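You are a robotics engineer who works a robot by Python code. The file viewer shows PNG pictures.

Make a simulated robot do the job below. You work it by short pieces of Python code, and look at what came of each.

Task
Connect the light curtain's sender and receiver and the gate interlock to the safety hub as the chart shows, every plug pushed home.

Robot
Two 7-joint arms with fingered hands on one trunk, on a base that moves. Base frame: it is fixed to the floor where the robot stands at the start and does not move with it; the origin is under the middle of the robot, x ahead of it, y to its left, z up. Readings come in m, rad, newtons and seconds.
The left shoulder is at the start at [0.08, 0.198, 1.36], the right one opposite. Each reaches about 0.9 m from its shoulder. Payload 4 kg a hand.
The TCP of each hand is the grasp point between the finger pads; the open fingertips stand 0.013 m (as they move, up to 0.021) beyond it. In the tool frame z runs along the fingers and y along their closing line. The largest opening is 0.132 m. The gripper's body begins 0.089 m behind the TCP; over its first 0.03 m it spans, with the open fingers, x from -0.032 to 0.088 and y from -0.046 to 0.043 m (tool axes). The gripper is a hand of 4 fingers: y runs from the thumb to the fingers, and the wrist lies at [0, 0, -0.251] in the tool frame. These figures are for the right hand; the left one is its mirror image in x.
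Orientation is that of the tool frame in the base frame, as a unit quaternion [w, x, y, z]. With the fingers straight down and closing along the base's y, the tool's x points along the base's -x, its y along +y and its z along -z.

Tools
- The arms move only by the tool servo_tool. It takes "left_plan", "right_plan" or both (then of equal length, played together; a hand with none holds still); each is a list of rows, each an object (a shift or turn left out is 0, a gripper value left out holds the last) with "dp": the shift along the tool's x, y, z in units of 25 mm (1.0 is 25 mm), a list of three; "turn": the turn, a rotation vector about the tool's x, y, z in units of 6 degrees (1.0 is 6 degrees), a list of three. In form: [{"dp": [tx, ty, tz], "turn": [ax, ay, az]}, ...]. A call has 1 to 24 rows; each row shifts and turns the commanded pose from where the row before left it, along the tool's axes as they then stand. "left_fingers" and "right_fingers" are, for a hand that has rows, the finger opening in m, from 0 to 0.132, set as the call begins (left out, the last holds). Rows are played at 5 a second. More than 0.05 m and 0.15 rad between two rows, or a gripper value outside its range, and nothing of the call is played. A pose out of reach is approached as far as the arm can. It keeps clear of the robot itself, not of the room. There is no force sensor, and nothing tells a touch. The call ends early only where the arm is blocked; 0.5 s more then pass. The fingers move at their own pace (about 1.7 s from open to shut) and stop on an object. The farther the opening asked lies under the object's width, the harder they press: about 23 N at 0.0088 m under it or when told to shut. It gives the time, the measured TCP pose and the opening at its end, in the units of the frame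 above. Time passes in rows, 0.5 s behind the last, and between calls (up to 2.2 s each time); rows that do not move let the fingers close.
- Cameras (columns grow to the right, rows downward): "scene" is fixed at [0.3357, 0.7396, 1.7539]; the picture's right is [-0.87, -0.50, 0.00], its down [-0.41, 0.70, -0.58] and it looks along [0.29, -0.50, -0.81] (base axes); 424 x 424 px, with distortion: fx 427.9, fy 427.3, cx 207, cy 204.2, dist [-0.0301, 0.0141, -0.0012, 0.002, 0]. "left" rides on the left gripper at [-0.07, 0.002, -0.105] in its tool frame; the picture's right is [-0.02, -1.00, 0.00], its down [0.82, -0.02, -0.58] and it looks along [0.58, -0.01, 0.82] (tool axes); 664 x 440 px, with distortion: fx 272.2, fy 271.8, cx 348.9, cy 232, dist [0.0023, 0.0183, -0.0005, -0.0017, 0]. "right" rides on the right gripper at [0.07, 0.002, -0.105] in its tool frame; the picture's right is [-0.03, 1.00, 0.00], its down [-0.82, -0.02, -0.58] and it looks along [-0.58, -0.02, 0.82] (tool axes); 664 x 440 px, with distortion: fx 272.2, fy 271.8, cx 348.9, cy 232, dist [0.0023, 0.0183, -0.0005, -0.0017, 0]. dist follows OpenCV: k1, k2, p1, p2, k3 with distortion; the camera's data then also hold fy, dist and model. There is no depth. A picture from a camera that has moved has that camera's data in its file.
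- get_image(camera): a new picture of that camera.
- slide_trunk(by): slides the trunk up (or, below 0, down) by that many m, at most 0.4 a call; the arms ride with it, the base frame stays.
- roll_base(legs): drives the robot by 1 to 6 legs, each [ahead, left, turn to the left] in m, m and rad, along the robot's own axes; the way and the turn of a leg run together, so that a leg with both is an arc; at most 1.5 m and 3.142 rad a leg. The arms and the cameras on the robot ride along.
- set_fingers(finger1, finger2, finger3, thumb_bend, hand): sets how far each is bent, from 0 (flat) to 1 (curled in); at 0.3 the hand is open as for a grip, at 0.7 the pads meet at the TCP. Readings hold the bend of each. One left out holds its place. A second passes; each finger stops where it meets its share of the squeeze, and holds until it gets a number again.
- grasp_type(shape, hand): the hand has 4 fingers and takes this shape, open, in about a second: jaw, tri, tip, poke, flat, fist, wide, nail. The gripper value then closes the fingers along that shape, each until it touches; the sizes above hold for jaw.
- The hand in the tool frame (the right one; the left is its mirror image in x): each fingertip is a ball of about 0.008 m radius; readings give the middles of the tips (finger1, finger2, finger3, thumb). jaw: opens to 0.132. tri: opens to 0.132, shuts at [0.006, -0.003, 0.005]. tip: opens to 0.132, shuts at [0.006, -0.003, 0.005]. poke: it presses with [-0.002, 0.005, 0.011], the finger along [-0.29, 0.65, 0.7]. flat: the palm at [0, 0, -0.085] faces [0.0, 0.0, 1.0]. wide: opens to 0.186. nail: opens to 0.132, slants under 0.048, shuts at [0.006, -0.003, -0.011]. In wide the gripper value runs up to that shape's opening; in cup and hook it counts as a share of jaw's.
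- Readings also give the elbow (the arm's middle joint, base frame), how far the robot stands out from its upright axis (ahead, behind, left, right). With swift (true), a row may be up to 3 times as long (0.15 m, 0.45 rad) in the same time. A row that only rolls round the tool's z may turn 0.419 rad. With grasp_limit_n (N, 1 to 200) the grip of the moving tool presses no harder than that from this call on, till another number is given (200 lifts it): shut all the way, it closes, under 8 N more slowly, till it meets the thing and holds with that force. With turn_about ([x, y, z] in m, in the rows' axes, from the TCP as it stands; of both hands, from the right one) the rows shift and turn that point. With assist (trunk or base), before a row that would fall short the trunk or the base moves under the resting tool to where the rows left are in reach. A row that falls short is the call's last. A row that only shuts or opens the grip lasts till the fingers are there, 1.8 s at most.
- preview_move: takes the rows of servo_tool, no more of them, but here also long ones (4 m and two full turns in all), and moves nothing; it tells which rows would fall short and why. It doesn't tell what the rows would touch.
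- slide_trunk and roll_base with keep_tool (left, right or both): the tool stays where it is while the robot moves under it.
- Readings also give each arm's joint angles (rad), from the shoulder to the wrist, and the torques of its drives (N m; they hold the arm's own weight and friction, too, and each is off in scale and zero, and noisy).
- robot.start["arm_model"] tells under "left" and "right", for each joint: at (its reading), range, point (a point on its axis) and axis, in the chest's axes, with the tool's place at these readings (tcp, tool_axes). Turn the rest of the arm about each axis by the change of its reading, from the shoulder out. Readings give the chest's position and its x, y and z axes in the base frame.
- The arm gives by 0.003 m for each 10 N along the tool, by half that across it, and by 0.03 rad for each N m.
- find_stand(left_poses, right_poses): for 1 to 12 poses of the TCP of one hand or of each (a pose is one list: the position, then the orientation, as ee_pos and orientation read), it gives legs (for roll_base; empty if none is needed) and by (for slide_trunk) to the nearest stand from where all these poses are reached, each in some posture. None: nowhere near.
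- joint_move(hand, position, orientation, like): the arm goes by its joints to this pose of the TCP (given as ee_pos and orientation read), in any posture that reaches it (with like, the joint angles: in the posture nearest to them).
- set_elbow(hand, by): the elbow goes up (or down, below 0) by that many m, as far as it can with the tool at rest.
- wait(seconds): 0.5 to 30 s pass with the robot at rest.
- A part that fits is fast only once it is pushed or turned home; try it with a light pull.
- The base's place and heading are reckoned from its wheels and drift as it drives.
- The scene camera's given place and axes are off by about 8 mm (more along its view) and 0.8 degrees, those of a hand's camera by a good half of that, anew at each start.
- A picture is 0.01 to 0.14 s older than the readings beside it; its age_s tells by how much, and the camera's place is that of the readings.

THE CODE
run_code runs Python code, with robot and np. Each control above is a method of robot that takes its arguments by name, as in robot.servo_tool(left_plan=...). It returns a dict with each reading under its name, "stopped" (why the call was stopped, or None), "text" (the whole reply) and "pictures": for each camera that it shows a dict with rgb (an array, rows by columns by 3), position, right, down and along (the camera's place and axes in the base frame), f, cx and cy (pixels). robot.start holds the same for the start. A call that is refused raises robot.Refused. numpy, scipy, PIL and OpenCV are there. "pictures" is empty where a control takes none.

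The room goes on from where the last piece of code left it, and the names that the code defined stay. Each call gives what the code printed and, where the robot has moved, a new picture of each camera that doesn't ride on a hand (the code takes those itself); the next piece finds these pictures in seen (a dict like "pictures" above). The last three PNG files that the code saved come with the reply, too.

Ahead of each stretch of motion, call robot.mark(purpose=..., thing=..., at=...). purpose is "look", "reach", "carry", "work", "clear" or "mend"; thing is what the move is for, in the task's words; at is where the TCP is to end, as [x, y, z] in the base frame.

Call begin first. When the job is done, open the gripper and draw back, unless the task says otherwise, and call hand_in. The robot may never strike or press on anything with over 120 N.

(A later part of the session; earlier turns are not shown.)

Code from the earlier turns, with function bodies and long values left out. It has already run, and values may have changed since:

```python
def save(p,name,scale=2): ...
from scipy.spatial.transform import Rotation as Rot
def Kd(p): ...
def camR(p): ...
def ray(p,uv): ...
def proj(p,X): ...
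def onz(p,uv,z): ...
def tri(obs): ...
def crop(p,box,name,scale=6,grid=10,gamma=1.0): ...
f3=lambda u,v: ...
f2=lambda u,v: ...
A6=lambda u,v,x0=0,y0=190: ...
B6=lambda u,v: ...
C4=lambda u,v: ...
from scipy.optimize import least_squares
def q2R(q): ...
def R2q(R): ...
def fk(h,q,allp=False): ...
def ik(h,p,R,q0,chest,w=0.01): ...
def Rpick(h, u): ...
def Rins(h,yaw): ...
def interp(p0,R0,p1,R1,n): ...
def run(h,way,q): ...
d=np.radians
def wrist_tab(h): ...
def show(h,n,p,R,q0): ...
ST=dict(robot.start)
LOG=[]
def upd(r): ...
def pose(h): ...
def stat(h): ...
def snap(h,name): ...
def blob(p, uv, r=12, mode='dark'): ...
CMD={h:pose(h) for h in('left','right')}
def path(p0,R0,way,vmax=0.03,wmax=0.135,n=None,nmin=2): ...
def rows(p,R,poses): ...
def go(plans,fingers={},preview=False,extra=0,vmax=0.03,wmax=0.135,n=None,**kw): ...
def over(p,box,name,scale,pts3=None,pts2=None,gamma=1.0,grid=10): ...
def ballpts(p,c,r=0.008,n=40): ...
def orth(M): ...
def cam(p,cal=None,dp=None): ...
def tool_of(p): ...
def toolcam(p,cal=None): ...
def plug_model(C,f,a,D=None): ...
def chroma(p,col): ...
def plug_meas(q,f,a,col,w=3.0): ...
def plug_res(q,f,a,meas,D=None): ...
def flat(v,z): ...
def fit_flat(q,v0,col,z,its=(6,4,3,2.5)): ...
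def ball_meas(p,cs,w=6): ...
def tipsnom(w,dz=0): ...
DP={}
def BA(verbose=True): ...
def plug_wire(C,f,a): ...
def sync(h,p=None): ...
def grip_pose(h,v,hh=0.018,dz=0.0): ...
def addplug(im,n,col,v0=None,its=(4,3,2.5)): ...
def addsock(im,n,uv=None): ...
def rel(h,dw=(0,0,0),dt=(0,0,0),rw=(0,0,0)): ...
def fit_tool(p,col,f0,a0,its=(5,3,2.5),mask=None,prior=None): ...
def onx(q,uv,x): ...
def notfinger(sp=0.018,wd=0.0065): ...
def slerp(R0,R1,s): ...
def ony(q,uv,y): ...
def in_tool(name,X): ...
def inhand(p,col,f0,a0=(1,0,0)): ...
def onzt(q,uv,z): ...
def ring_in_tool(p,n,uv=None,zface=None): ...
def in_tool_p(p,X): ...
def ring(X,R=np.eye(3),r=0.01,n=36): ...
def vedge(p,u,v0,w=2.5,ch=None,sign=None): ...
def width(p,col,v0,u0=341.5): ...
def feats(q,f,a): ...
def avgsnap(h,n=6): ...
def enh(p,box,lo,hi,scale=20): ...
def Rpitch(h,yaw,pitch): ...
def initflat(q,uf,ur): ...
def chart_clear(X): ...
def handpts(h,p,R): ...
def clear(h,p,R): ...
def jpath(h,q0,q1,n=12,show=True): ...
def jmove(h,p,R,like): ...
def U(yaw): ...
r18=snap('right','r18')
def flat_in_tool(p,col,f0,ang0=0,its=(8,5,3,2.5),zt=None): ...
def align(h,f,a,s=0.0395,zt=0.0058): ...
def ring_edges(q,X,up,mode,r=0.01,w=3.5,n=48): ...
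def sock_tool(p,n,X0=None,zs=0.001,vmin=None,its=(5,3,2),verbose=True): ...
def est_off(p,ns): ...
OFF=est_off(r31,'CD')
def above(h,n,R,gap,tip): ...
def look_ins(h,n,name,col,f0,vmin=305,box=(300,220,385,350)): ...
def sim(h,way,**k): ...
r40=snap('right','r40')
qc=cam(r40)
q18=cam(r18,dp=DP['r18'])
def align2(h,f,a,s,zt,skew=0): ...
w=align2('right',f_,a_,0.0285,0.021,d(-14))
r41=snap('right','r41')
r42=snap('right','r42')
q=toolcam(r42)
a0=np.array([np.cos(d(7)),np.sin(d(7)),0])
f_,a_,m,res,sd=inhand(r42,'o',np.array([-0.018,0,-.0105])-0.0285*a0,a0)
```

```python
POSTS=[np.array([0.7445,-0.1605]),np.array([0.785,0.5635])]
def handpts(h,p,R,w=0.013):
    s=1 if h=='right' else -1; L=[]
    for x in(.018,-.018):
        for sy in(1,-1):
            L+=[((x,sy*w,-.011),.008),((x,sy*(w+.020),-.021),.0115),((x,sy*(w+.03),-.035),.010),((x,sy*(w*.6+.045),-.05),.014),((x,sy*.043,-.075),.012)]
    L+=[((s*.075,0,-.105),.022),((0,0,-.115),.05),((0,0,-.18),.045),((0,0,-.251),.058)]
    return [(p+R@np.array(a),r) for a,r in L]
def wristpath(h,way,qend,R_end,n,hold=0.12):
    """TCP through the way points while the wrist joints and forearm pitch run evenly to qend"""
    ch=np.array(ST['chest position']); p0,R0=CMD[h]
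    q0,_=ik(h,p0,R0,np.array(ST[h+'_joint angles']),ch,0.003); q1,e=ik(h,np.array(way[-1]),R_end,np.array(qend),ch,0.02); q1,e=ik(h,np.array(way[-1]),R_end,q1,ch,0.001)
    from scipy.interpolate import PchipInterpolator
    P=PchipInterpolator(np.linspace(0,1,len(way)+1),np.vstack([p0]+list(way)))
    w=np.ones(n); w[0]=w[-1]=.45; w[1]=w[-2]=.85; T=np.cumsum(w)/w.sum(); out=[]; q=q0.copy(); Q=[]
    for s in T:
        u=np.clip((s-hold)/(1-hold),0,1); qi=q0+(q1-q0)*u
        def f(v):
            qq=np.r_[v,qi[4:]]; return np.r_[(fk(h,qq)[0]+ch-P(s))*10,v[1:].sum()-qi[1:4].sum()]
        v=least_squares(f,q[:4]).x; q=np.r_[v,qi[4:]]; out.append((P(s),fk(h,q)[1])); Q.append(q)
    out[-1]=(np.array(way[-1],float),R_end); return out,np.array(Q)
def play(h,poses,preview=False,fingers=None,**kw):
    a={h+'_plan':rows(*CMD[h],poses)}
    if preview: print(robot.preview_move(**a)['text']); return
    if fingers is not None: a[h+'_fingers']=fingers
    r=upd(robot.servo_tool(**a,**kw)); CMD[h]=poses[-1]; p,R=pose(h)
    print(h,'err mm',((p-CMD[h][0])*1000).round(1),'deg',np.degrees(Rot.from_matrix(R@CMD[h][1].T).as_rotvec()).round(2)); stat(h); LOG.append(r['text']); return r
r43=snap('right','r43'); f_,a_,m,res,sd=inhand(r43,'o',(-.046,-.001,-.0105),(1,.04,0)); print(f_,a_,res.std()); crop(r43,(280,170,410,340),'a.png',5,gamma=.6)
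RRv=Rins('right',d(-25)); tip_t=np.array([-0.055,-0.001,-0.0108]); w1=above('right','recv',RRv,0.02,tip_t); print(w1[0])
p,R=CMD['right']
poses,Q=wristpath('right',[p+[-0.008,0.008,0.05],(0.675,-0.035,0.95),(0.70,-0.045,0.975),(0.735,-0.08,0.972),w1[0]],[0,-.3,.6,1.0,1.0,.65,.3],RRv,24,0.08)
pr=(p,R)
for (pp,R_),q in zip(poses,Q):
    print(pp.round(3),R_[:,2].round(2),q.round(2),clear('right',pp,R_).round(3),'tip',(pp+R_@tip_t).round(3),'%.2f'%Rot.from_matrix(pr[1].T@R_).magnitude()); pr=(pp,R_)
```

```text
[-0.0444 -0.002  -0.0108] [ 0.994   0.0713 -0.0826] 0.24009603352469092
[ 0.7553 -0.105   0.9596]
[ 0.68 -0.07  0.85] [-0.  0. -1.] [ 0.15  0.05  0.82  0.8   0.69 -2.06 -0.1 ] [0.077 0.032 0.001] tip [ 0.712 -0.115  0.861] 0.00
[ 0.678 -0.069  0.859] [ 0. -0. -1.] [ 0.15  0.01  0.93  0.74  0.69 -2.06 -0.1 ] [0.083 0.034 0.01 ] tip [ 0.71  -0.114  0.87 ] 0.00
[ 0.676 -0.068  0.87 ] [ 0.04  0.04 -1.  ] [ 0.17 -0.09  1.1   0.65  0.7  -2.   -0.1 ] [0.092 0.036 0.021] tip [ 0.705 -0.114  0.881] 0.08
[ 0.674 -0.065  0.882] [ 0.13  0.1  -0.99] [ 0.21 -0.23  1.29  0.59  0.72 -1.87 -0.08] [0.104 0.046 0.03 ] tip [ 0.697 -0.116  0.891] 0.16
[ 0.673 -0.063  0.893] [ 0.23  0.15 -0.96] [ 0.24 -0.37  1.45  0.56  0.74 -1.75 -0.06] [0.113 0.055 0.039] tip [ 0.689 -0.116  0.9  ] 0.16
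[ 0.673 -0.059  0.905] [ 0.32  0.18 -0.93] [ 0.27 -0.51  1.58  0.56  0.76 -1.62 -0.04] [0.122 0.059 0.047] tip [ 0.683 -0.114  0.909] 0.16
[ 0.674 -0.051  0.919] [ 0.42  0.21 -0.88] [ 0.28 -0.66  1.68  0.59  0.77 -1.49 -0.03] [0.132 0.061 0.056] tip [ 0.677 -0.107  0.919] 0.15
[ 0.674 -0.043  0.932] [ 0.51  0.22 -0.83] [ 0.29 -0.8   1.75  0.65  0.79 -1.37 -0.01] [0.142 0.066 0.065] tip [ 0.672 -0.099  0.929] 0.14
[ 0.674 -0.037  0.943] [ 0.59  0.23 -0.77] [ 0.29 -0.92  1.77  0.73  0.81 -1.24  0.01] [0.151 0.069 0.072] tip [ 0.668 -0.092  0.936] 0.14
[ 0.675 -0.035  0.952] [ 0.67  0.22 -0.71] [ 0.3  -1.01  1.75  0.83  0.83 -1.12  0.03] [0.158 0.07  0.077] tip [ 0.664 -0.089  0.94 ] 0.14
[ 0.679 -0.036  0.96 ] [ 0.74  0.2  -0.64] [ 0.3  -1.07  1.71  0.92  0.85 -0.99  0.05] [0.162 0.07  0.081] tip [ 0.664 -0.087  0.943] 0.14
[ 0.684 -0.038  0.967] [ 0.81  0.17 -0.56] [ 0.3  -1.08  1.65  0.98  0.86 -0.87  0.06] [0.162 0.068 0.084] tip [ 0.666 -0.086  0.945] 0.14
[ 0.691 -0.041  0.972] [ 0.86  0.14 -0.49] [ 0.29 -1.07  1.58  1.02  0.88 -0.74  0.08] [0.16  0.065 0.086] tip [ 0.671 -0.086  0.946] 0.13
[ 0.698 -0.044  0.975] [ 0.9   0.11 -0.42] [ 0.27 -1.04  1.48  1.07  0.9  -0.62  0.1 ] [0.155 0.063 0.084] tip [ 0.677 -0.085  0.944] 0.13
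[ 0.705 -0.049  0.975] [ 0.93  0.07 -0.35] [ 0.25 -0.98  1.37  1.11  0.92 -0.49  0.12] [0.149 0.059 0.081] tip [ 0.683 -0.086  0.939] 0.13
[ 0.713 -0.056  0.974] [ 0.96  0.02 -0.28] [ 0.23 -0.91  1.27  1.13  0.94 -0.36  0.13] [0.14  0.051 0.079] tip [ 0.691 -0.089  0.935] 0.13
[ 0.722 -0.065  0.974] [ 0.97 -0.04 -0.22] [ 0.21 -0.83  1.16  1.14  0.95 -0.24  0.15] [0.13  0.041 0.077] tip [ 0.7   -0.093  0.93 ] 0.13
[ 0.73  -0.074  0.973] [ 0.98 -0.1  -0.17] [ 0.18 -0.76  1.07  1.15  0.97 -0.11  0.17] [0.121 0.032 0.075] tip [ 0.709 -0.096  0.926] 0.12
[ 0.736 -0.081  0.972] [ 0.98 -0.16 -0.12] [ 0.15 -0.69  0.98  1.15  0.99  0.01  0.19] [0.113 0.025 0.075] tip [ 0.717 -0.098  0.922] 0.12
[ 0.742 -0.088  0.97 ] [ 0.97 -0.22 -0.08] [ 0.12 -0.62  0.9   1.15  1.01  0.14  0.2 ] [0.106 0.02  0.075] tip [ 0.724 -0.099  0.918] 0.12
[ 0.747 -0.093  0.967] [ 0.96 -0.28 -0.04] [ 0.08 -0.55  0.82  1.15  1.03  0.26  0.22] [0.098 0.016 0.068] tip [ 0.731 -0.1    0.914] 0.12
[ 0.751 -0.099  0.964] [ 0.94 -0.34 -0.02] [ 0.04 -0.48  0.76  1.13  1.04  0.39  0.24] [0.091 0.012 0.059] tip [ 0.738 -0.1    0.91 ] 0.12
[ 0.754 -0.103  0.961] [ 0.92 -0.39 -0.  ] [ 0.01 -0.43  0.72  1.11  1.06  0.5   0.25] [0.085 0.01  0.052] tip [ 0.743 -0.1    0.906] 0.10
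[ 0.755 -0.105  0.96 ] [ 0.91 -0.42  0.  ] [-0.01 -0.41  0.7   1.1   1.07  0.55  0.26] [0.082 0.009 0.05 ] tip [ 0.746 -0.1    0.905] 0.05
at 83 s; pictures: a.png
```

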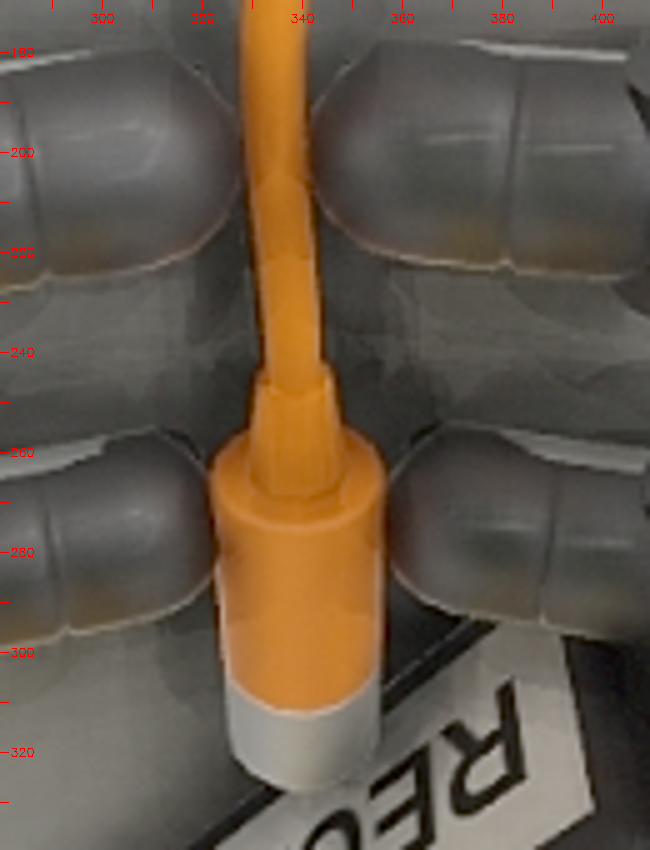

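```python
robot.mark(purpose='carry',thing="the orange plug, to the receiver's socket",at=[0.755,-0.105,0.93])
r=upd(robot.slide_trunk(by=0.06)); stat('right'); stat('left')
r44=snap('right','r44'); sync('right',r44); sync('left')
f_,a_,m,res,sd=inhand(r44,'o',(-.046,-.001,-.0105),(1,.04,0)); print(f_,a_,res.std()); crop(r44,(280,170,410,340),'a.png',5,gamma=.6)
p,R=CMD['right']
poses,Q=wristpath('right',[(0.71,-0.045,0.935),(0.735,-0.04,0.955),(0.748,-0.07,0.965),w1[0]],[0,-.3,.6,1.0,1.0,.65,.3],RRv,24,0.0)
def listing(h,poses,Q,tip):
    pr=CMD[h]
    for (pp,R_),q in zip(poses,Q):
        print(pp.round(3),R_[:,2].round(2),q.round(2),clear(h,pp,R_).round(3),'tip',(pp+R_@tip).round(3),'%.2f'%Rot.from_matrix(pr[1].T@R_).magnitude()); pr=(pp,R_)
listing('right',poses,Q,tip_t); play('right',poses,preview=True)
```

```text
right t 84.3 p [ 0.6802 -0.0708  0.9047] z [ 0.  0. -1.] x [-0.6007  0.7995  0.    ] w 0.0043 
  q [0.148, 0.063, 0.784, 0.831, 0.696, -2.063, -0.099] tau [-0.16, 12.82, 12.45, 6.41, 0.12, -0.11, 0.06] elbow [0.3731, -0.023, 1.1607] chest [0.1407, 0.197, 1.4131] 
  tips [[0.018, 0.007, -0.0102], [-0.0182, 0.0098, -0.0129], [-0.0185, -0.0105, -0.0127], [0.0183, -0.0097, -0.0105]] [0.75, 0.74, 0.74, 0.6]
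left t 84.3 p [0.4866 0.5959 1.0464] z [-0.002  0.    -1.   ] x [-1.     0.002  0.002] w 0.1318 
  q [0.649, -0.693, 1.55, 1.159, 1.152, -2.704, 2.072] tau [0.19, 8.42, 10.08, 5.15, 0.1, -0.08, 0.11] elbow [0.2507, 0.4199, 1.1974] chest [0.1407, 0.197, 1.4131] 
  tips [[-0.0179, 0.0741, 0.005], [0.0176, 0.0737, 0.0051], [0.018, -0.0738, 0.0054], [-0.0176, -0.0746, 0.0051]] [0.3, 0.3, 0.3, 0.3]
[-0.046  -0.0014 -0.0105] [0.9994 0.036  0.    ] nan
[ 0.683 -0.068  0.908] [ 0.03  0.03 -1.  ] [ 0.16  0.01  0.87  0.79  0.7  -2.01 -0.09] [0.101 0.031 0.058] tip [ 0.712 -0.115  0.918] 0.06
[ 0.688 -0.063  0.913] [ 0.1   0.07 -0.99] [ 0.18 -0.07  1.    0.72  0.7  -1.91 -0.06] [0.103 0.034 0.062] tip [ 0.712 -0.112  0.922] 0.12
[ 0.693 -0.057  0.918] [ 0.17  0.12 -0.98] [ 0.2  -0.16  1.13  0.66  0.7  -1.79 -0.04] [0.105 0.041 0.066] tip [ 0.711 -0.11   0.926] 0.14
[ 0.698 -0.052  0.924] [ 0.25  0.15 -0.96] [ 0.21 -0.25  1.24  0.62  0.71 -1.67 -0.01] [0.106 0.047 0.069] tip [ 0.711 -0.107  0.93 ] 0.14
[ 0.703 -0.048  0.929] [ 0.33  0.18 -0.93] [ 0.23 -0.33  1.32  0.6   0.71 -1.55  0.02] [0.107 0.05  0.071] tip [ 0.71  -0.104  0.932] 0.14
[ 0.708 -0.046  0.933] [ 0.41  0.19 -0.89] [ 0.24 -0.41  1.38  0.6   0.72 -1.43  0.05] [0.108 0.054 0.072] tip [ 0.709 -0.102  0.934] 0.14
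[ 0.713 -0.044  0.938] [ 0.49  0.2  -0.85] [ 0.25 -0.49  1.42  0.62  0.72 -1.31  0.07] [0.11  0.055 0.072] tip [ 0.708 -0.1    0.934] 0.14
[ 0.718 -0.043  0.942] [ 0.56  0.2  -0.8 ] [ 0.25 -0.55  1.43  0.64  0.73 -1.19  0.1 ] [0.111 0.051 0.073] tip [ 0.708 -0.097  0.935] 0.13
[ 0.723 -0.042  0.946] [ 0.63  0.19 -0.75] [ 0.25 -0.6   1.44  0.68  0.73 -1.07  0.13] [0.112 0.047 0.073] tip [ 0.708 -0.094  0.934] 0.13
[ 0.727 -0.041  0.949] [ 0.7   0.17 -0.7 ] [ 0.25 -0.65  1.42  0.72  0.74 -0.95  0.16] [0.113 0.044 0.073] tip [ 0.709 -0.091  0.934] 0.13
[ 0.732 -0.04   0.952] [ 0.75  0.15 -0.64] [ 0.24 -0.68  1.39  0.76  0.74 -0.83  0.18] [0.113 0.042 0.074] tip [ 0.71  -0.088  0.932] 0.12
[ 0.735 -0.04   0.955] [ 0.8   0.13 -0.58] [ 0.22 -0.7   1.35  0.8   0.74 -0.71  0.21] [0.113 0.041 0.074] tip [ 0.711 -0.084  0.931] 0.12
[ 0.738 -0.042  0.957] [ 0.85  0.1  -0.52] [ 0.21 -0.7   1.29  0.84  0.75 -0.59  0.24] [0.112 0.039 0.074] tip [ 0.712 -0.082  0.929] 0.12
[ 0.741 -0.046  0.96 ] [ 0.89  0.06 -0.46] [ 0.2  -0.7   1.24  0.87  0.75 -0.47  0.27] [0.112 0.036 0.074] tip [ 0.714 -0.083  0.927] 0.12
[ 0.743 -0.052  0.962] [ 0.92  0.02 -0.4 ] [ 0.19 -0.69  1.17  0.9   0.76 -0.35  0.3 ] [0.111 0.033 0.074] tip [ 0.716 -0.084  0.925] 0.12
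[ 0.745 -0.059  0.964] [ 0.94 -0.03 -0.34] [ 0.17 -0.66  1.11  0.93  0.76 -0.23  0.32] [0.109 0.03  0.074] tip [ 0.718 -0.087  0.923] 0.12
[ 0.747 -0.066  0.965] [ 0.96 -0.08 -0.28] [ 0.15 -0.63  1.03  0.95  0.77 -0.11  0.35] [0.106 0.029 0.074] tip [ 0.721 -0.089  0.921] 0.12
[ 0.749 -0.072  0.965] [ 0.96 -0.13 -0.23] [ 0.13 -0.58  0.95  0.97  0.77  0.01  0.38] [0.102 0.028 0.074] tip [ 0.724 -0.09   0.918] 0.11
[ 0.75  -0.078  0.965] [ 0.97 -0.18 -0.18] [ 0.11 -0.53  0.87  0.98  0.78  0.13  0.41] [0.099 0.024 0.074] tip [ 0.727 -0.091  0.915] 0.11
[ 0.752 -0.084  0.964] [ 0.96 -0.24 -0.13] [ 0.08 -0.48  0.78  0.99  0.78  0.25  0.43] [0.095 0.021 0.074] tip [ 0.731 -0.093  0.913] 0.11
[ 0.753 -0.09   0.963] [ 0.95 -0.29 -0.09] [ 0.05 -0.42  0.7   0.99  0.78  0.37  0.46] [0.092 0.017 0.071] tip [ 0.735 -0.094  0.91 ] 0.11
[ 0.754 -0.096  0.962] [ 0.94 -0.35 -0.05] [ 0.03 -0.35  0.61  1.    0.79  0.49  0.49] [0.088 0.014 0.064] tip [ 0.74  -0.096  0.908] 0.11
[ 0.755 -0.102  0.961] [ 0.92 -0.4  -0.02] [ 0.   -0.29  0.53  1.    0.79  0.59  0.51] [0.084 0.011 0.054] tip [ 0.744 -0.098  0.906] 0.09
[ 0.755 -0.105  0.96 ] [ 0.91 -0.42  0.  ] [-0.01 -0.25  0.48  1.    0.79  0.64  0.52] [0.082 0.009 0.05 ] tip [ 0.746 -0.1    0.905] 0.05
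every row is in reach
right fingertips at the last pose, as now bent (base frame): [[0.743, -0.107, 0.978], [0.739, -0.109, 0.942], [0.748, -0.09, 0.942], [0.75, -0.091, 0.978]]
at 85 s; pictures: scene, a.png
```

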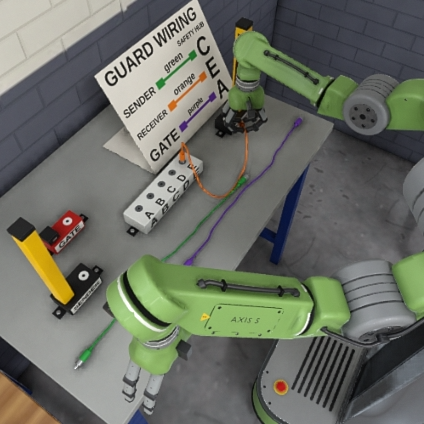

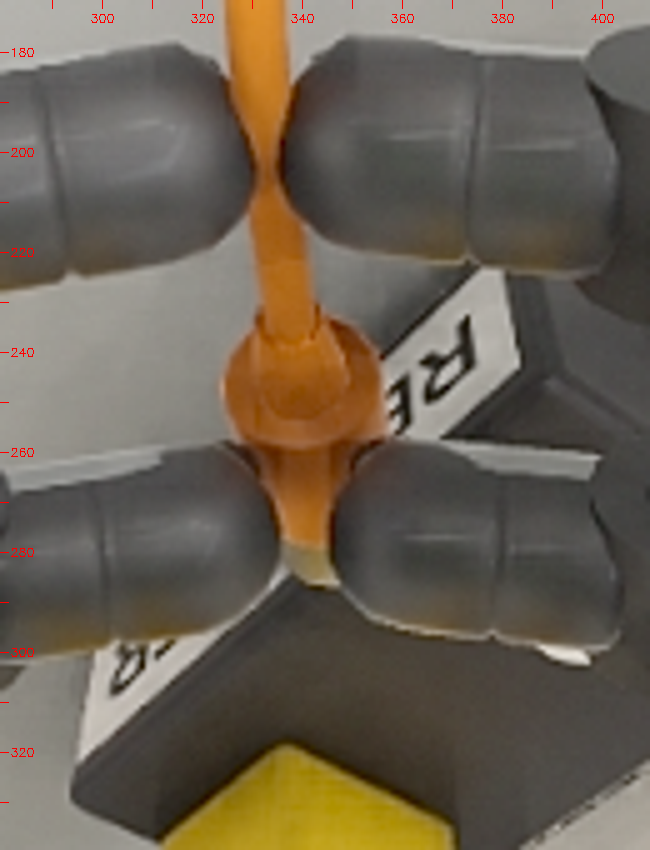

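```python
save(r44,'r.png'); s=snap('scene','s15'); crop(s,(165,90,315,275),'b.png',6,gamma=0.7)
qs=cam(s)
for uv in[(243,181),(247,150),(240,180),(222,197),(260,178),(272,160)]: print(uv,onz(qs,uv,.856))
```

```text
(243, 181) [0.6053 0.0621 0.856 ]
(247, 150) [ 0.647  -0.0438  0.856 ]
(240, 180) [0.6138 0.0631 0.856 ]
(222, 197) [0.6279 0.1371 0.856 ]
(260, 178) [0.5705 0.0298 0.856 ]
(272, 160) [ 0.57   -0.0452  0.856 ]
at 88 s; pictures: r.png, b.png
```

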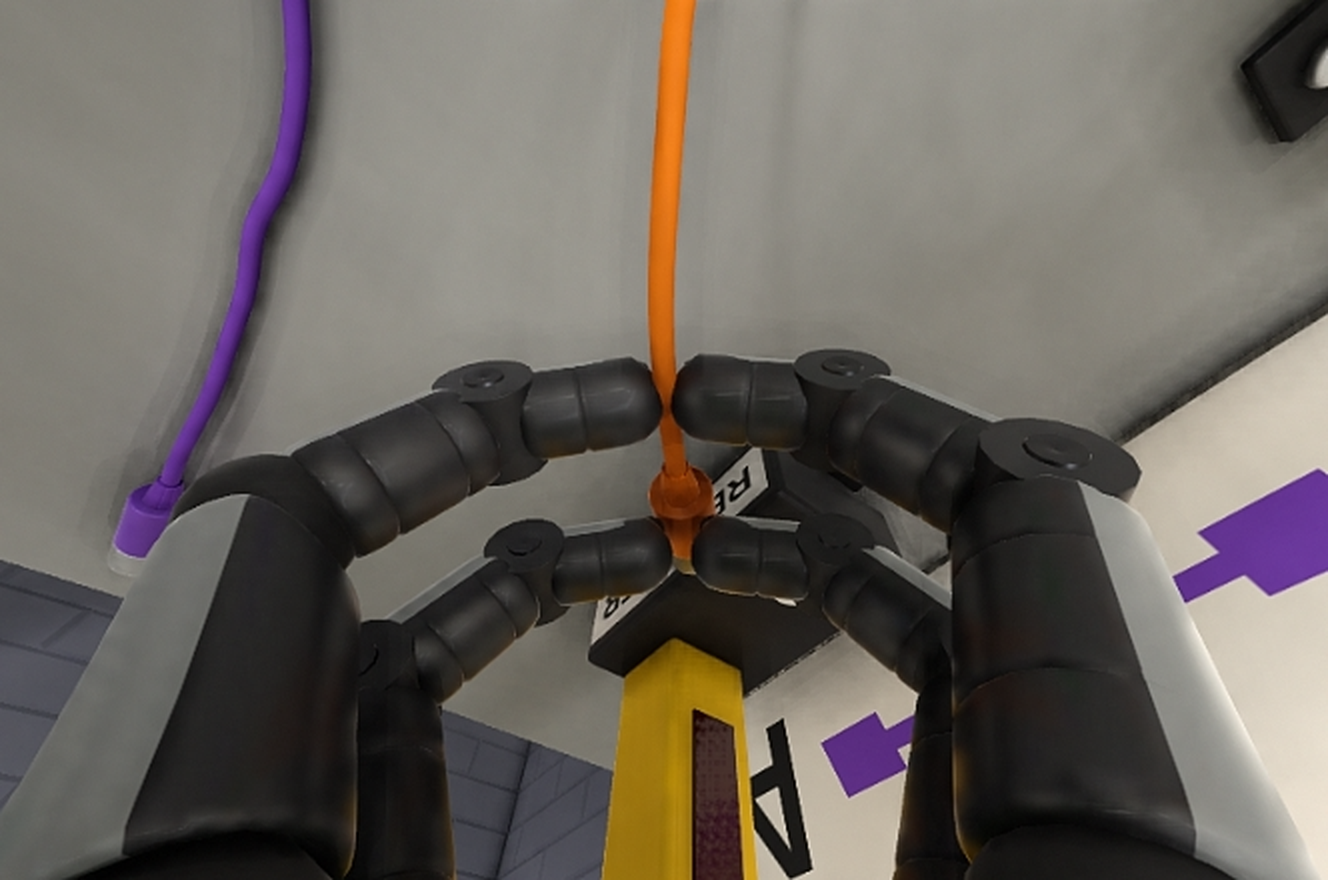

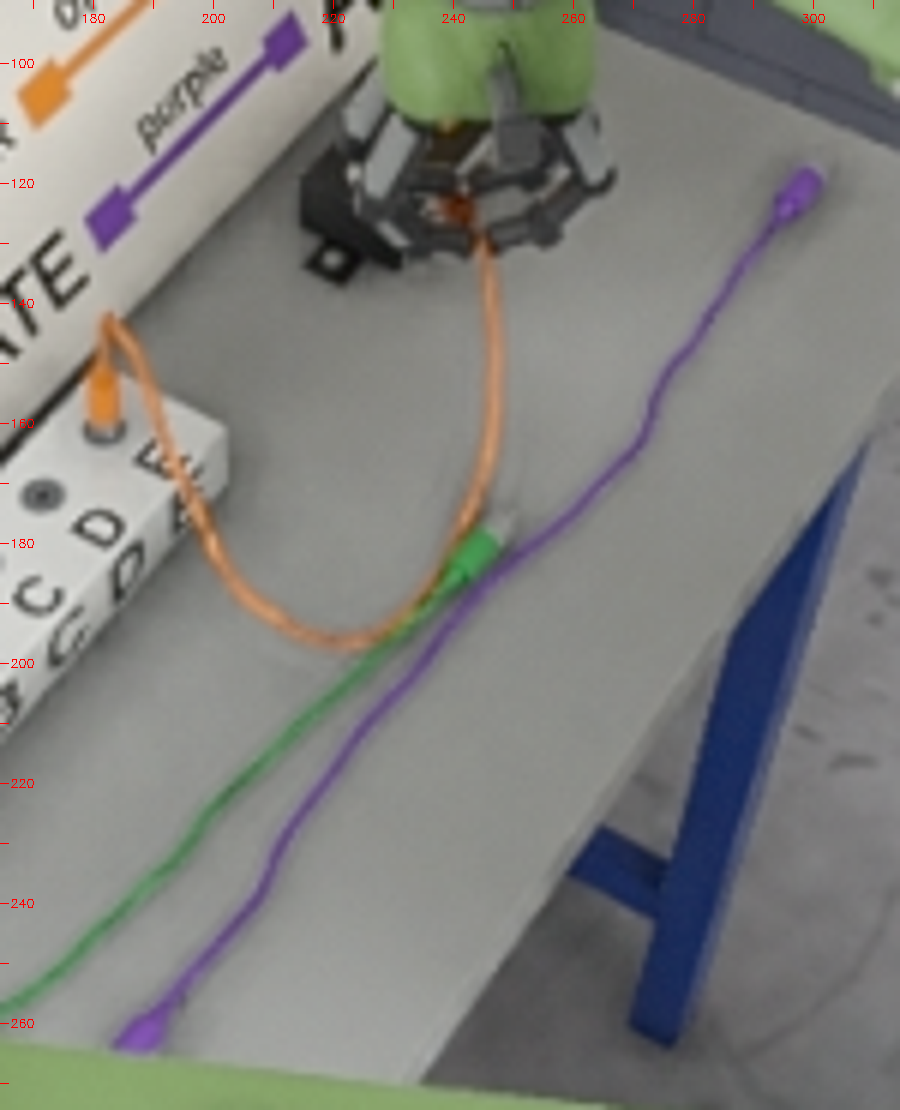

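```python
p,R=CMD['right']; Rk=Rpick('right',U(d(-74)))
robot.mark(purpose='mend',thing="the orange plug that slid out of the pinch",at=[0.643,-0.092,0.868])
r=go({'right':[((0.655,-0.08,0.895),slerp(R,Rk,.6)),((0.643,-0.092,0.867),Rk)]},vmax=0.018)
r=go({'right':[rel('right',dw=(0,0,0.002))]},{'right':0.024},n=1,extra=2)
r45=snap('right','r45'); save(r45,'r.png')
```

```text
right err mm [ 0.9 -1.2  2.2] deg [-0.02  0.16  0.42]
right t 89.0 p [ 0.6439 -0.0932  0.8692] z [-0.0028 -0.0004 -1.    ] x [-0.2827  0.9592  0.0004] w 0.0043 
  q [0.211, -0.061, 0.801, 0.869, 0.646, -1.965, 0.143] tau [-0.3, 11.23, 11.43, 6.18, -0.02, 0.07, -0.02] elbow [0.3428, -0.029, 1.1435] chest [0.1384, 0.1969, 1.4128] 
  tips [[0.018, 0.007, -0.0102], [-0.0174, 0.0091, -0.0131], [-0.0185, -0.0105, -0.0127], [0.0183, -0.0097, -0.0105]] [0.75, 0.75, 0.74, 0.6]
right err mm [ 1.1 -0.6 -0.4] deg [-0.02  0.16  0.42]
right t 90.0 p [ 0.6441 -0.0926  0.8686] z [-0.0028 -0.0004 -1.    ] x [-0.2827  0.9592  0.0004] w 0.0219 
  q [0.208, -0.063, 0.805, 0.869, 0.648, -1.97, 0.148] tau [-0.13, 12.12, 11.78, 6.03, 0.06, -0.01, 0.01] elbow [0.3456, -0.0301, 1.1458] chest [0.1386, 0.1969, 1.4128] 
  tips [[0.0186, 0.0191, -0.011], [-0.0179, 0.0206, -0.0106], [-0.0181, -0.0199, -0.0109], [0.0181, -0.0205, -0.011]] [0.69, 0.68, 0.68, 0.52]
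at 90 s; pictures: scene, r.png
```

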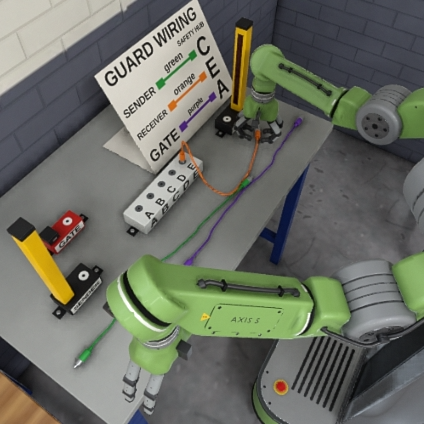

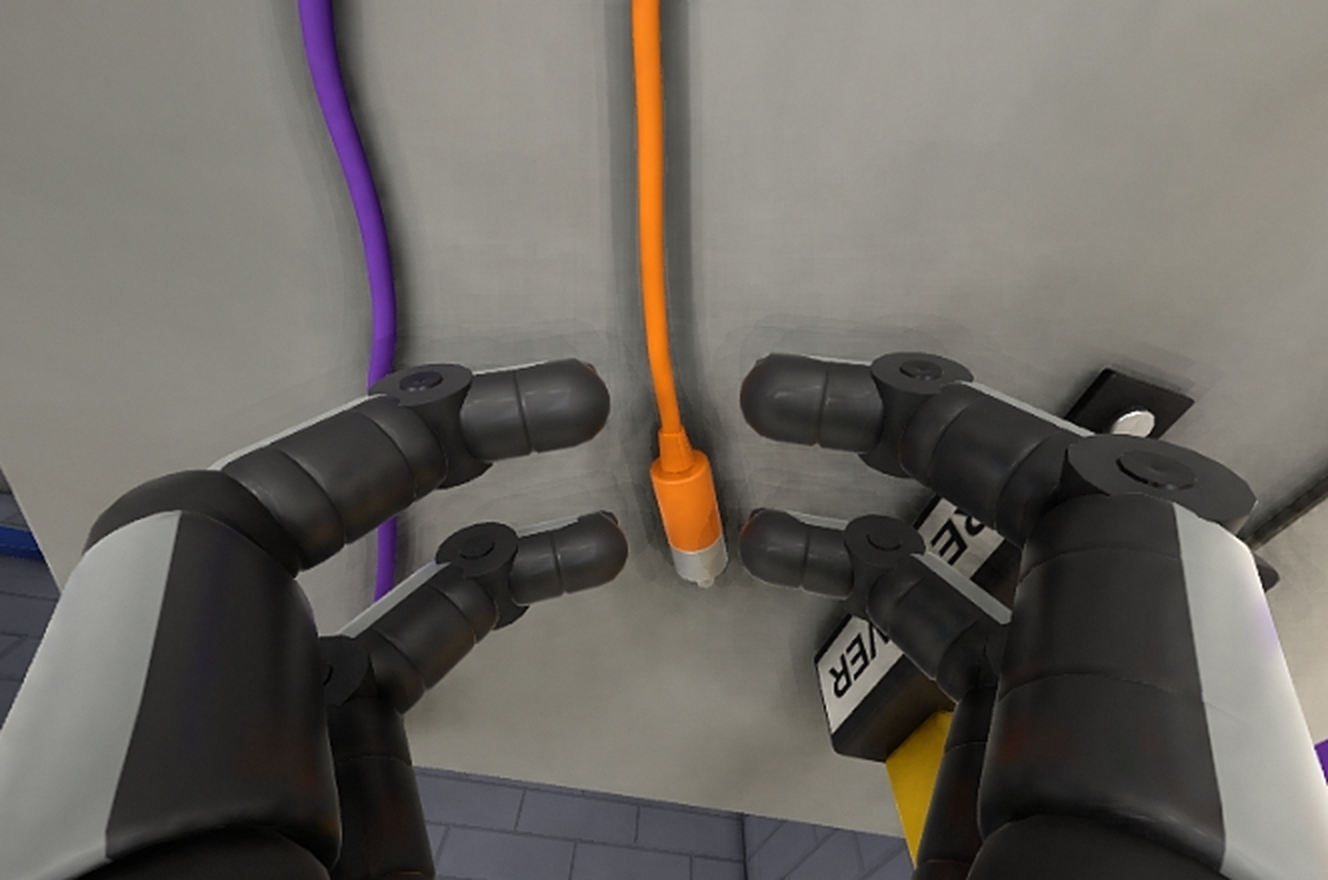

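```python
r45=snap('right','r45'); q=toolcam(r45); f0=onzt(q,f2(702,572),0.0105)
f_,a_,m=flat_in_tool(r45,'o',f0,d(-9),its=(5,3,2.5))
robot.mark(purpose='reach',thing="the orange lead's plug for the receiver",at=[0.645,-0.097,0.847])
w=align2('right',f_,a_,0.0205,-0.0115,d(2))
r=go({'right':[(w[0]+[0,0,0.013],w[1]),w]},vmax=0.011)
r46=snap('right','r46'); f_,a_,m=flat_in_tool(r46,'o',(-.0385,0,-.0103),d(-2),its=(5,3,2.5))
```

```text
face [-0.0456  0.0038  0.0119] yaw -8.3 n 33 rms 0.20 world [ 0.661  -0.1363  0.8578]
right err mm [ 1.6 -0.4  1.2] deg [ 0.1  -0.06  0.25]
right t 92.0 p [ 0.6455 -0.0999  0.8468] z [ 0.0011  0.0017 -1.    ] x [-0.3841  0.9233  0.0011] w 0.0224 
  q [0.225, -0.019, 0.724, 0.85, 0.604, -1.885, -0.019] tau [-0.44, 10.91, 11.18, 5.67, 0.07, 0.01, 0.05] elbow [0.3478, -0.0322, 1.1415] chest [0.1386, 0.1969, 1.4128] 
  tips [[0.0186, 0.0191, -0.011], [-0.0179, 0.0206, -0.0106], [-0.0181, -0.0199, -0.0109], [0.0181, -0.0205, -0.011]] [0.69, 0.68, 0.68, 0.52]
face [-0.0374  0.0009 -0.0109] yaw -1.8 n 33 rms 0.22 world [ 0.6591 -0.1349  0.8573]
at 92 s; pictures: scene
```

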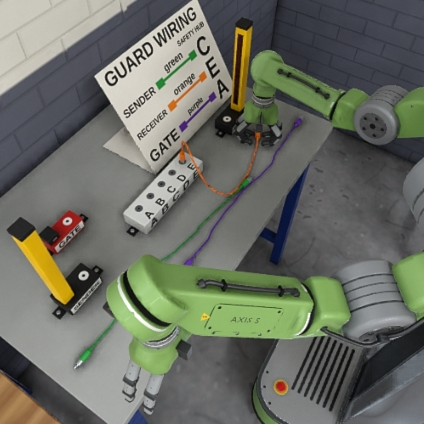

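```python
r=go({'right':[rel('right',dt=(0,0,0.0006))]},{'right':0.0},n=1,extra=7,grasp_limit_n=8)
robot.mark(purpose='carry',thing="the orange plug, to the receiver's socket",at=[0.755,-0.105,0.925])
r=go({'right':[rel('right',dw=(0,0,0.03))]},vmax=0.009)
r47=snap('right','r47'); q=toolcam(r47)
f_,a_,m,res,sd=inhand(r47,'o',(-.0375,0,-.011)); print(f_,a_,res.std())
over(q,(280,170,410,340),'a.png',5,plug_wire(q['position'],f_,a_),gamma=.6)
tip_t=f_-a_*0.009; w1=above('right','recv',RRv,0.015,tip_t); print(w1[0])
poses,Q=wristpath('right',[(0.675,-0.075,0.915),(0.715,-0.055,0.935),(0.742,-0.07,0.947),w1[0]],[0,-.3,.6,1.0,1.0,.65,.3],RRv,24,0.0)
listing('right',poses[1::2],Q[1::2],tip_t); play('right',poses,preview=True)
```

```text
right err mm [ 0.3 -0.1  1.1] deg [ 0.13 -0.22  0.25]
right t 93.7 p [ 0.6442 -0.0996  0.8461] z [ 0.0039  0.0022 -1.    ] x [-0.3841  0.9233  0.0006] w 0.0058 
  q [0.225, -0.021, 0.724, 0.852, 0.604, -1.883, -0.021] tau [0.0, 10.28, 10.51, 5.54, -0.27, -0.02, 0.01] elbow [0.3478, -0.0322, 1.1415] chest [0.1385, 0.1971, 1.4127] 
  tips [[0.0185, 0.006, -0.0112], [-0.0181, 0.0136, -0.0115], [-0.0177, -0.0132, -0.0107], [0.0177, -0.0085, -0.0118]] [0.75, 0.72, 0.72, 0.6]
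right err mm [-1.1  0.6  0.5] deg [ 0.03 -0.16  0.25]
right t 95.1 p [ 0.6428 -0.0989  0.8755] z [ 0.0028  0.0006 -1.    ] x [-0.3841  0.9233 -0.0006] w 0.0049 
  q [0.225, -0.068, 0.813, 0.883, 0.654, -1.988, 0.033] tau [-0.41, 11.98, 11.96, 6.2, 0.05, -0.02, 0.04] elbow [0.3428, -0.029, 1.1465] chest [0.1386, 0.1968, 1.4128] 
  tips [[0.0185, 0.006, -0.0112], [-0.0181, 0.0136, -0.0115], [-0.0177, -0.0132, -0.0107], [0.0177, -0.0085, -0.0118]] [0.75, 0.72, 0.72, 0.6]
[-0.038  -0.0014 -0.0105] [ 0.9983  0.0311 -0.0489] 0.37907496873957924
[ 0.7544 -0.1053  0.9466]
[ 0.65  -0.093  0.886] [ 0.1   0.06 -0.99] [ 0.26 -0.2   1.05  0.75  0.66 -1.83  0.07] [0.122 0.039 0.035] tip [ 0.659 -0.14   0.895] 0.18
[ 0.661 -0.085  0.901] [ 0.26  0.11 -0.96] [ 0.29 -0.39  1.3   0.66  0.66 -1.6   0.12] [0.13  0.035 0.046] tip [ 0.66  -0.133  0.906] 0.27
[ 0.673 -0.076  0.913] [ 0.42  0.14 -0.9 ] [ 0.3  -0.55  1.43  0.65  0.67 -1.36  0.16] [0.132 0.034 0.052] tip [ 0.662 -0.123  0.912] 0.26
[ 0.686 -0.068  0.922] [ 0.57  0.14 -0.81] [ 0.3  -0.67  1.46  0.69  0.68 -1.13  0.21] [0.131 0.035 0.054] tip [ 0.668 -0.112  0.915] 0.24
[ 0.702 -0.059  0.929] [ 0.69  0.12 -0.71] [ 0.28 -0.73  1.43  0.75  0.69 -0.89  0.26] [0.127 0.037 0.055] tip [ 0.679 -0.099  0.914] 0.23
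[ 0.715 -0.055  0.935] [ 0.8   0.08 -0.6 ] [ 0.24 -0.74  1.34  0.81  0.69 -0.66  0.31] [0.122 0.038 0.055] tip [ 0.689 -0.089  0.913] 0.23
[ 0.726 -0.058  0.941] [ 0.88  0.02 -0.48] [ 0.21 -0.72  1.23  0.85  0.7  -0.42  0.36] [0.117 0.037 0.057] tip [ 0.699 -0.085  0.912] 0.22
[ 0.736 -0.064  0.945] [ 0.93 -0.06 -0.36] [ 0.17 -0.66  1.1   0.89  0.71 -0.19  0.4 ] [0.109 0.036 0.058] tip [ 0.71  -0.084  0.91 ] 0.22
[ 0.743 -0.071  0.947] [ 0.96 -0.14 -0.25] [ 0.12 -0.57  0.94  0.92  0.71  0.05  0.45] [0.1   0.031 0.058] tip [ 0.72  -0.084  0.907] 0.22
[ 0.749 -0.082  0.947] [ 0.96 -0.24 -0.14] [ 0.07 -0.45  0.76  0.95  0.72  0.28  0.5 ] [0.091 0.024 0.058] tip [ 0.73  -0.087  0.903] 0.21
[ 0.753 -0.095  0.947] [ 0.94 -0.35 -0.05] [ 0.02 -0.31  0.57  0.95  0.73  0.52  0.55] [0.082 0.016 0.05 ] tip [ 0.74  -0.094  0.9  ] 0.21
[ 0.754 -0.105  0.947] [ 0.91 -0.42  0.  ] [-0.01 -0.21  0.44  0.96  0.73  0.67  0.58] [0.077 0.009 0.037] tip [ 0.746 -0.1    0.9  ] 0.14
every row is in reach
right fingertips at the last pose, as now bent (base frame): [[0.742, -0.106, 0.965], [0.739, -0.112, 0.929], [0.75, -0.089, 0.929], [0.749, -0.093, 0.965]]
at 95 s; pictures: scene, a.png
```

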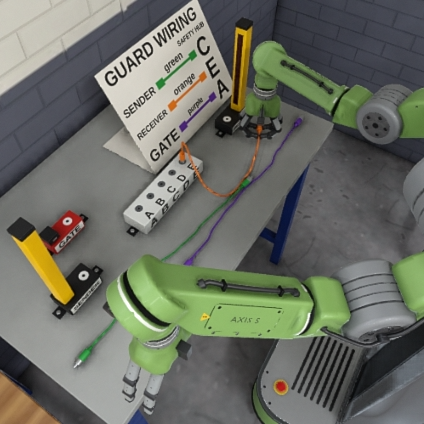

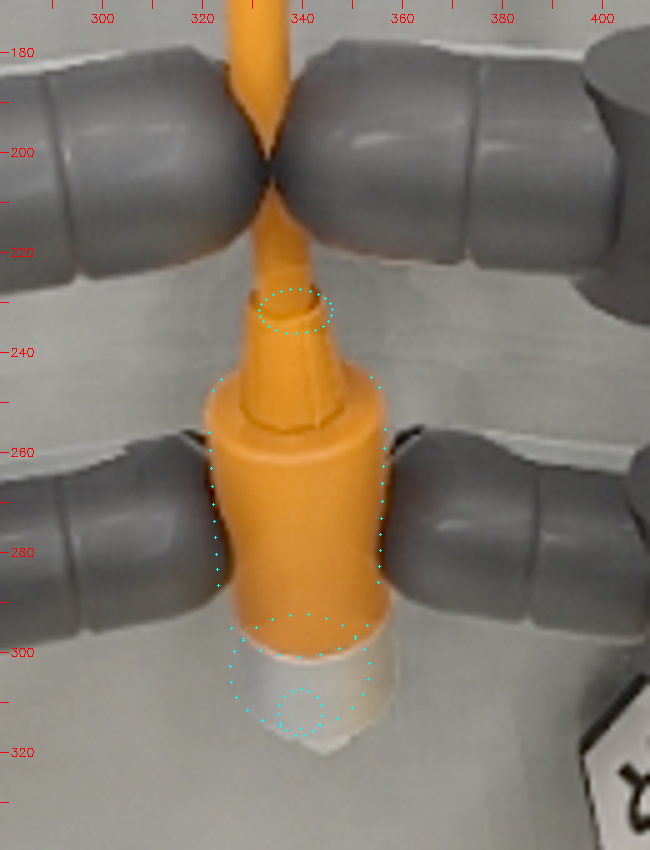

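```python
def simposes(h,poses,tip=None,step=2):
    q=np.array(ST[h+'_joint angles']); ch=np.array(ST['chest position']); pr=CMD[h]
    for i,(pp,R_) in enumerate(poses):
        q,e=ik(h,pp,R_,q,ch); j3=fk(h,q,True)[2][2]; rot=Rot.from_matrix(pr[1].T@R_).magnitude(); pr=(pp,R_)
        if i%step==step-1 or i==len(poses)-1: print(pp.round(3),q.round(2),'j3pt',j3[:2].round(3),clear(h,pp,R_).round(3),'' if tip is None else (pp+R_@tip).round(3),'%.2f'%rot,'' if e<.002 else 'ERR')
tip_t=np.array([-0.0475,0.0008,-0.0105]); w1=above('right','recv',RRv,0.015,tip_t)
poses,Q=wristpath('right',[(0.70,-0.062,0.905),(0.745,-0.045,0.928),(0.757,-0.068,0.944),w1[0]],[0,-.3,.6,1.0,1.0,.65,.3],RRv,24,0.0)
simposes('right',poses,tip_t); play('right',poses,preview=True)
```

```text
[ 0.658 -0.089  0.883] [ 0.24 -0.1   0.83  0.92  0.69 -1.9   0.11] j3pt [ 0.062 -0.194] [0.114 0.04  0.031] [ 0.67  -0.135  0.892] 0.11 
[ 0.678 -0.075  0.893] [ 0.26 -0.18  0.84  1.01  0.73 -1.75  0.2 ] j3pt [ 0.049 -0.191] [0.111 0.038 0.039] [ 0.68  -0.123  0.899] 0.13 
[ 0.697 -0.064  0.903] [ 0.26 -0.25  0.84  1.1   0.73 -1.56  0.28] j3pt [ 0.038 -0.187] [0.106 0.035 0.042] [ 0.69  -0.112  0.903] 0.13 
[ 0.715 -0.055  0.912] [ 0.26 -0.31  0.81  1.16  0.71 -1.34  0.35] j3pt [ 0.029 -0.185] [0.101 0.034 0.044] [ 0.701 -0.101  0.906] 0.12 
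[ 0.733 -0.048  0.921] [ 0.24 -0.34  0.77  1.2   0.68 -1.09  0.42] j3pt [ 0.024 -0.185] [0.095 0.034 0.046] [ 0.713 -0.09   0.907] 0.12 
[ 0.745 -0.045  0.928] [ 0.21 -0.37  0.72  1.23  0.64 -0.84  0.49] j3pt [ 0.018 -0.186] [0.093 0.033 0.048] [ 0.721 -0.082  0.907] 0.11 
[ 0.751 -0.049  0.935] [ 0.18 -0.4   0.68  1.24  0.58 -0.57  0.57] j3pt [ 0.015 -0.187] [0.092 0.029 0.051] [ 0.726 -0.08   0.907] 0.11 
[ 0.756 -0.059  0.941] [ 0.15 -0.41  0.65  1.2   0.47 -0.3   0.71] j3pt [ 0.013 -0.188] [0.09  0.025 0.054] [ 0.73  -0.082  0.907] 0.11 
[ 0.757 -0.07   0.944] [ 0.11 -0.52  0.96  0.83  0.45  0.07  0.7 ] j3pt [-0.005 -0.189] [0.086 0.025 0.055] [ 0.734 -0.085  0.905] 0.11 
[ 0.757 -0.081  0.946] [ 0.07 -0.48  0.93  0.73  0.56  0.34  0.64] j3pt [ 0.002 -0.193] [0.083 0.023 0.057] [ 0.738 -0.089  0.902] 0.11 
[ 0.756 -0.094  0.947] [ 0.02 -0.38  0.84  0.67  0.6   0.59  0.65] j3pt [ 0.016 -0.197] [0.079 0.016 0.05 ] [ 0.742 -0.095  0.9  ] 0.11 
[ 0.756 -0.103  0.947] [-0.01 -0.31  0.77  0.64  0.62  0.75  0.67] j3pt [ 0.027 -0.199] [0.076 0.011 0.037] [ 0.746 -0.1    0.9  ] 0.05 
every row is in reach
right fingertips at the last pose, as now bent (base frame): [[0.744, -0.104, 0.966], [0.741, -0.11, 0.93], [0.752, -0.087, 0.93], [0.75, -0.09, 0.966]]
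at 95 s; pictures: scene
```

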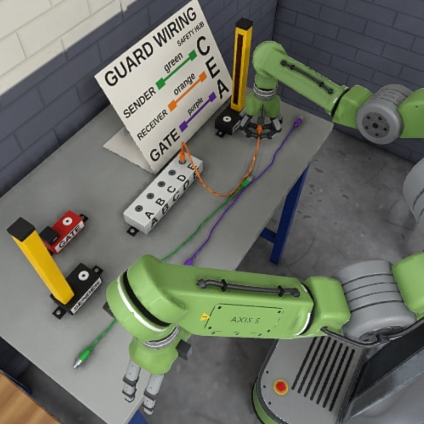

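```python
r=play('right',poses)
r48=snap('right','r48'); save(r48,'r.png'); q=toolcam(r48)
def inhand2(p,col,f0,a0=None,utip=None):
    sg=1 if p['cam']=='right' else -1; a0=(sg,0,0) if a0 is None else a0
    return fit_tool(p,col,f0,a0,mask=notfinger(wd=0.008),prior=lambda f,a:[a[2]/.03])
f_,a_,m,res,sd=inhand2(r48,'o',(-.0385,0.0005,-.0105)); print(f_,a_,res.std())
X=sock_tool(r48,'recv')
over(q,(290,220,400,380),'a.png',6,plug_wire(q['position'],f_,a_),proj(q,X),gamma=.6)
s=snap('scene','s16'); crop(s,(150,80,300,230),'b.png',6,gamma=0.7)
```

```text
right err mm [1.1 0.7 0.2] deg [ 0.06 -0.1   0.09]
right t 100.5 p [ 0.7569 -0.1025  0.9473] z [ 0.907  -0.4212  0.0011] x [-0.0017 -0.0011  1.    ] w 0.005 
  q [-0.016, -0.328, 0.829, 0.576, 0.592, 0.763, 0.7] tau [-0.15, 7.57, 10.48, 5.87, -0.58, 0.58, 0.16] elbow [0.2749, 0.0018, 1.1204] chest [0.1382, 0.1971, 1.4128] 
  tips [[0.0185, 0.006, -0.0112], [-0.0181, 0.0136, -0.0115], [-0.0177, -0.0132, -0.0107], [0.0177, -0.0085, -0.0118]] [0.75, 0.72, 0.72, 0.6]
[-0.0371  0.0004 -0.0121] [ 0.9996 -0.0289  0.0001] 0.3467749136594777
recv in tool [-0.0611  0.0011 -0.0104] n 42 med 0.05 vs map [0.4 0.1 0.8]
at 101 s; pictures: scene, r.png, a.png, b.png
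```

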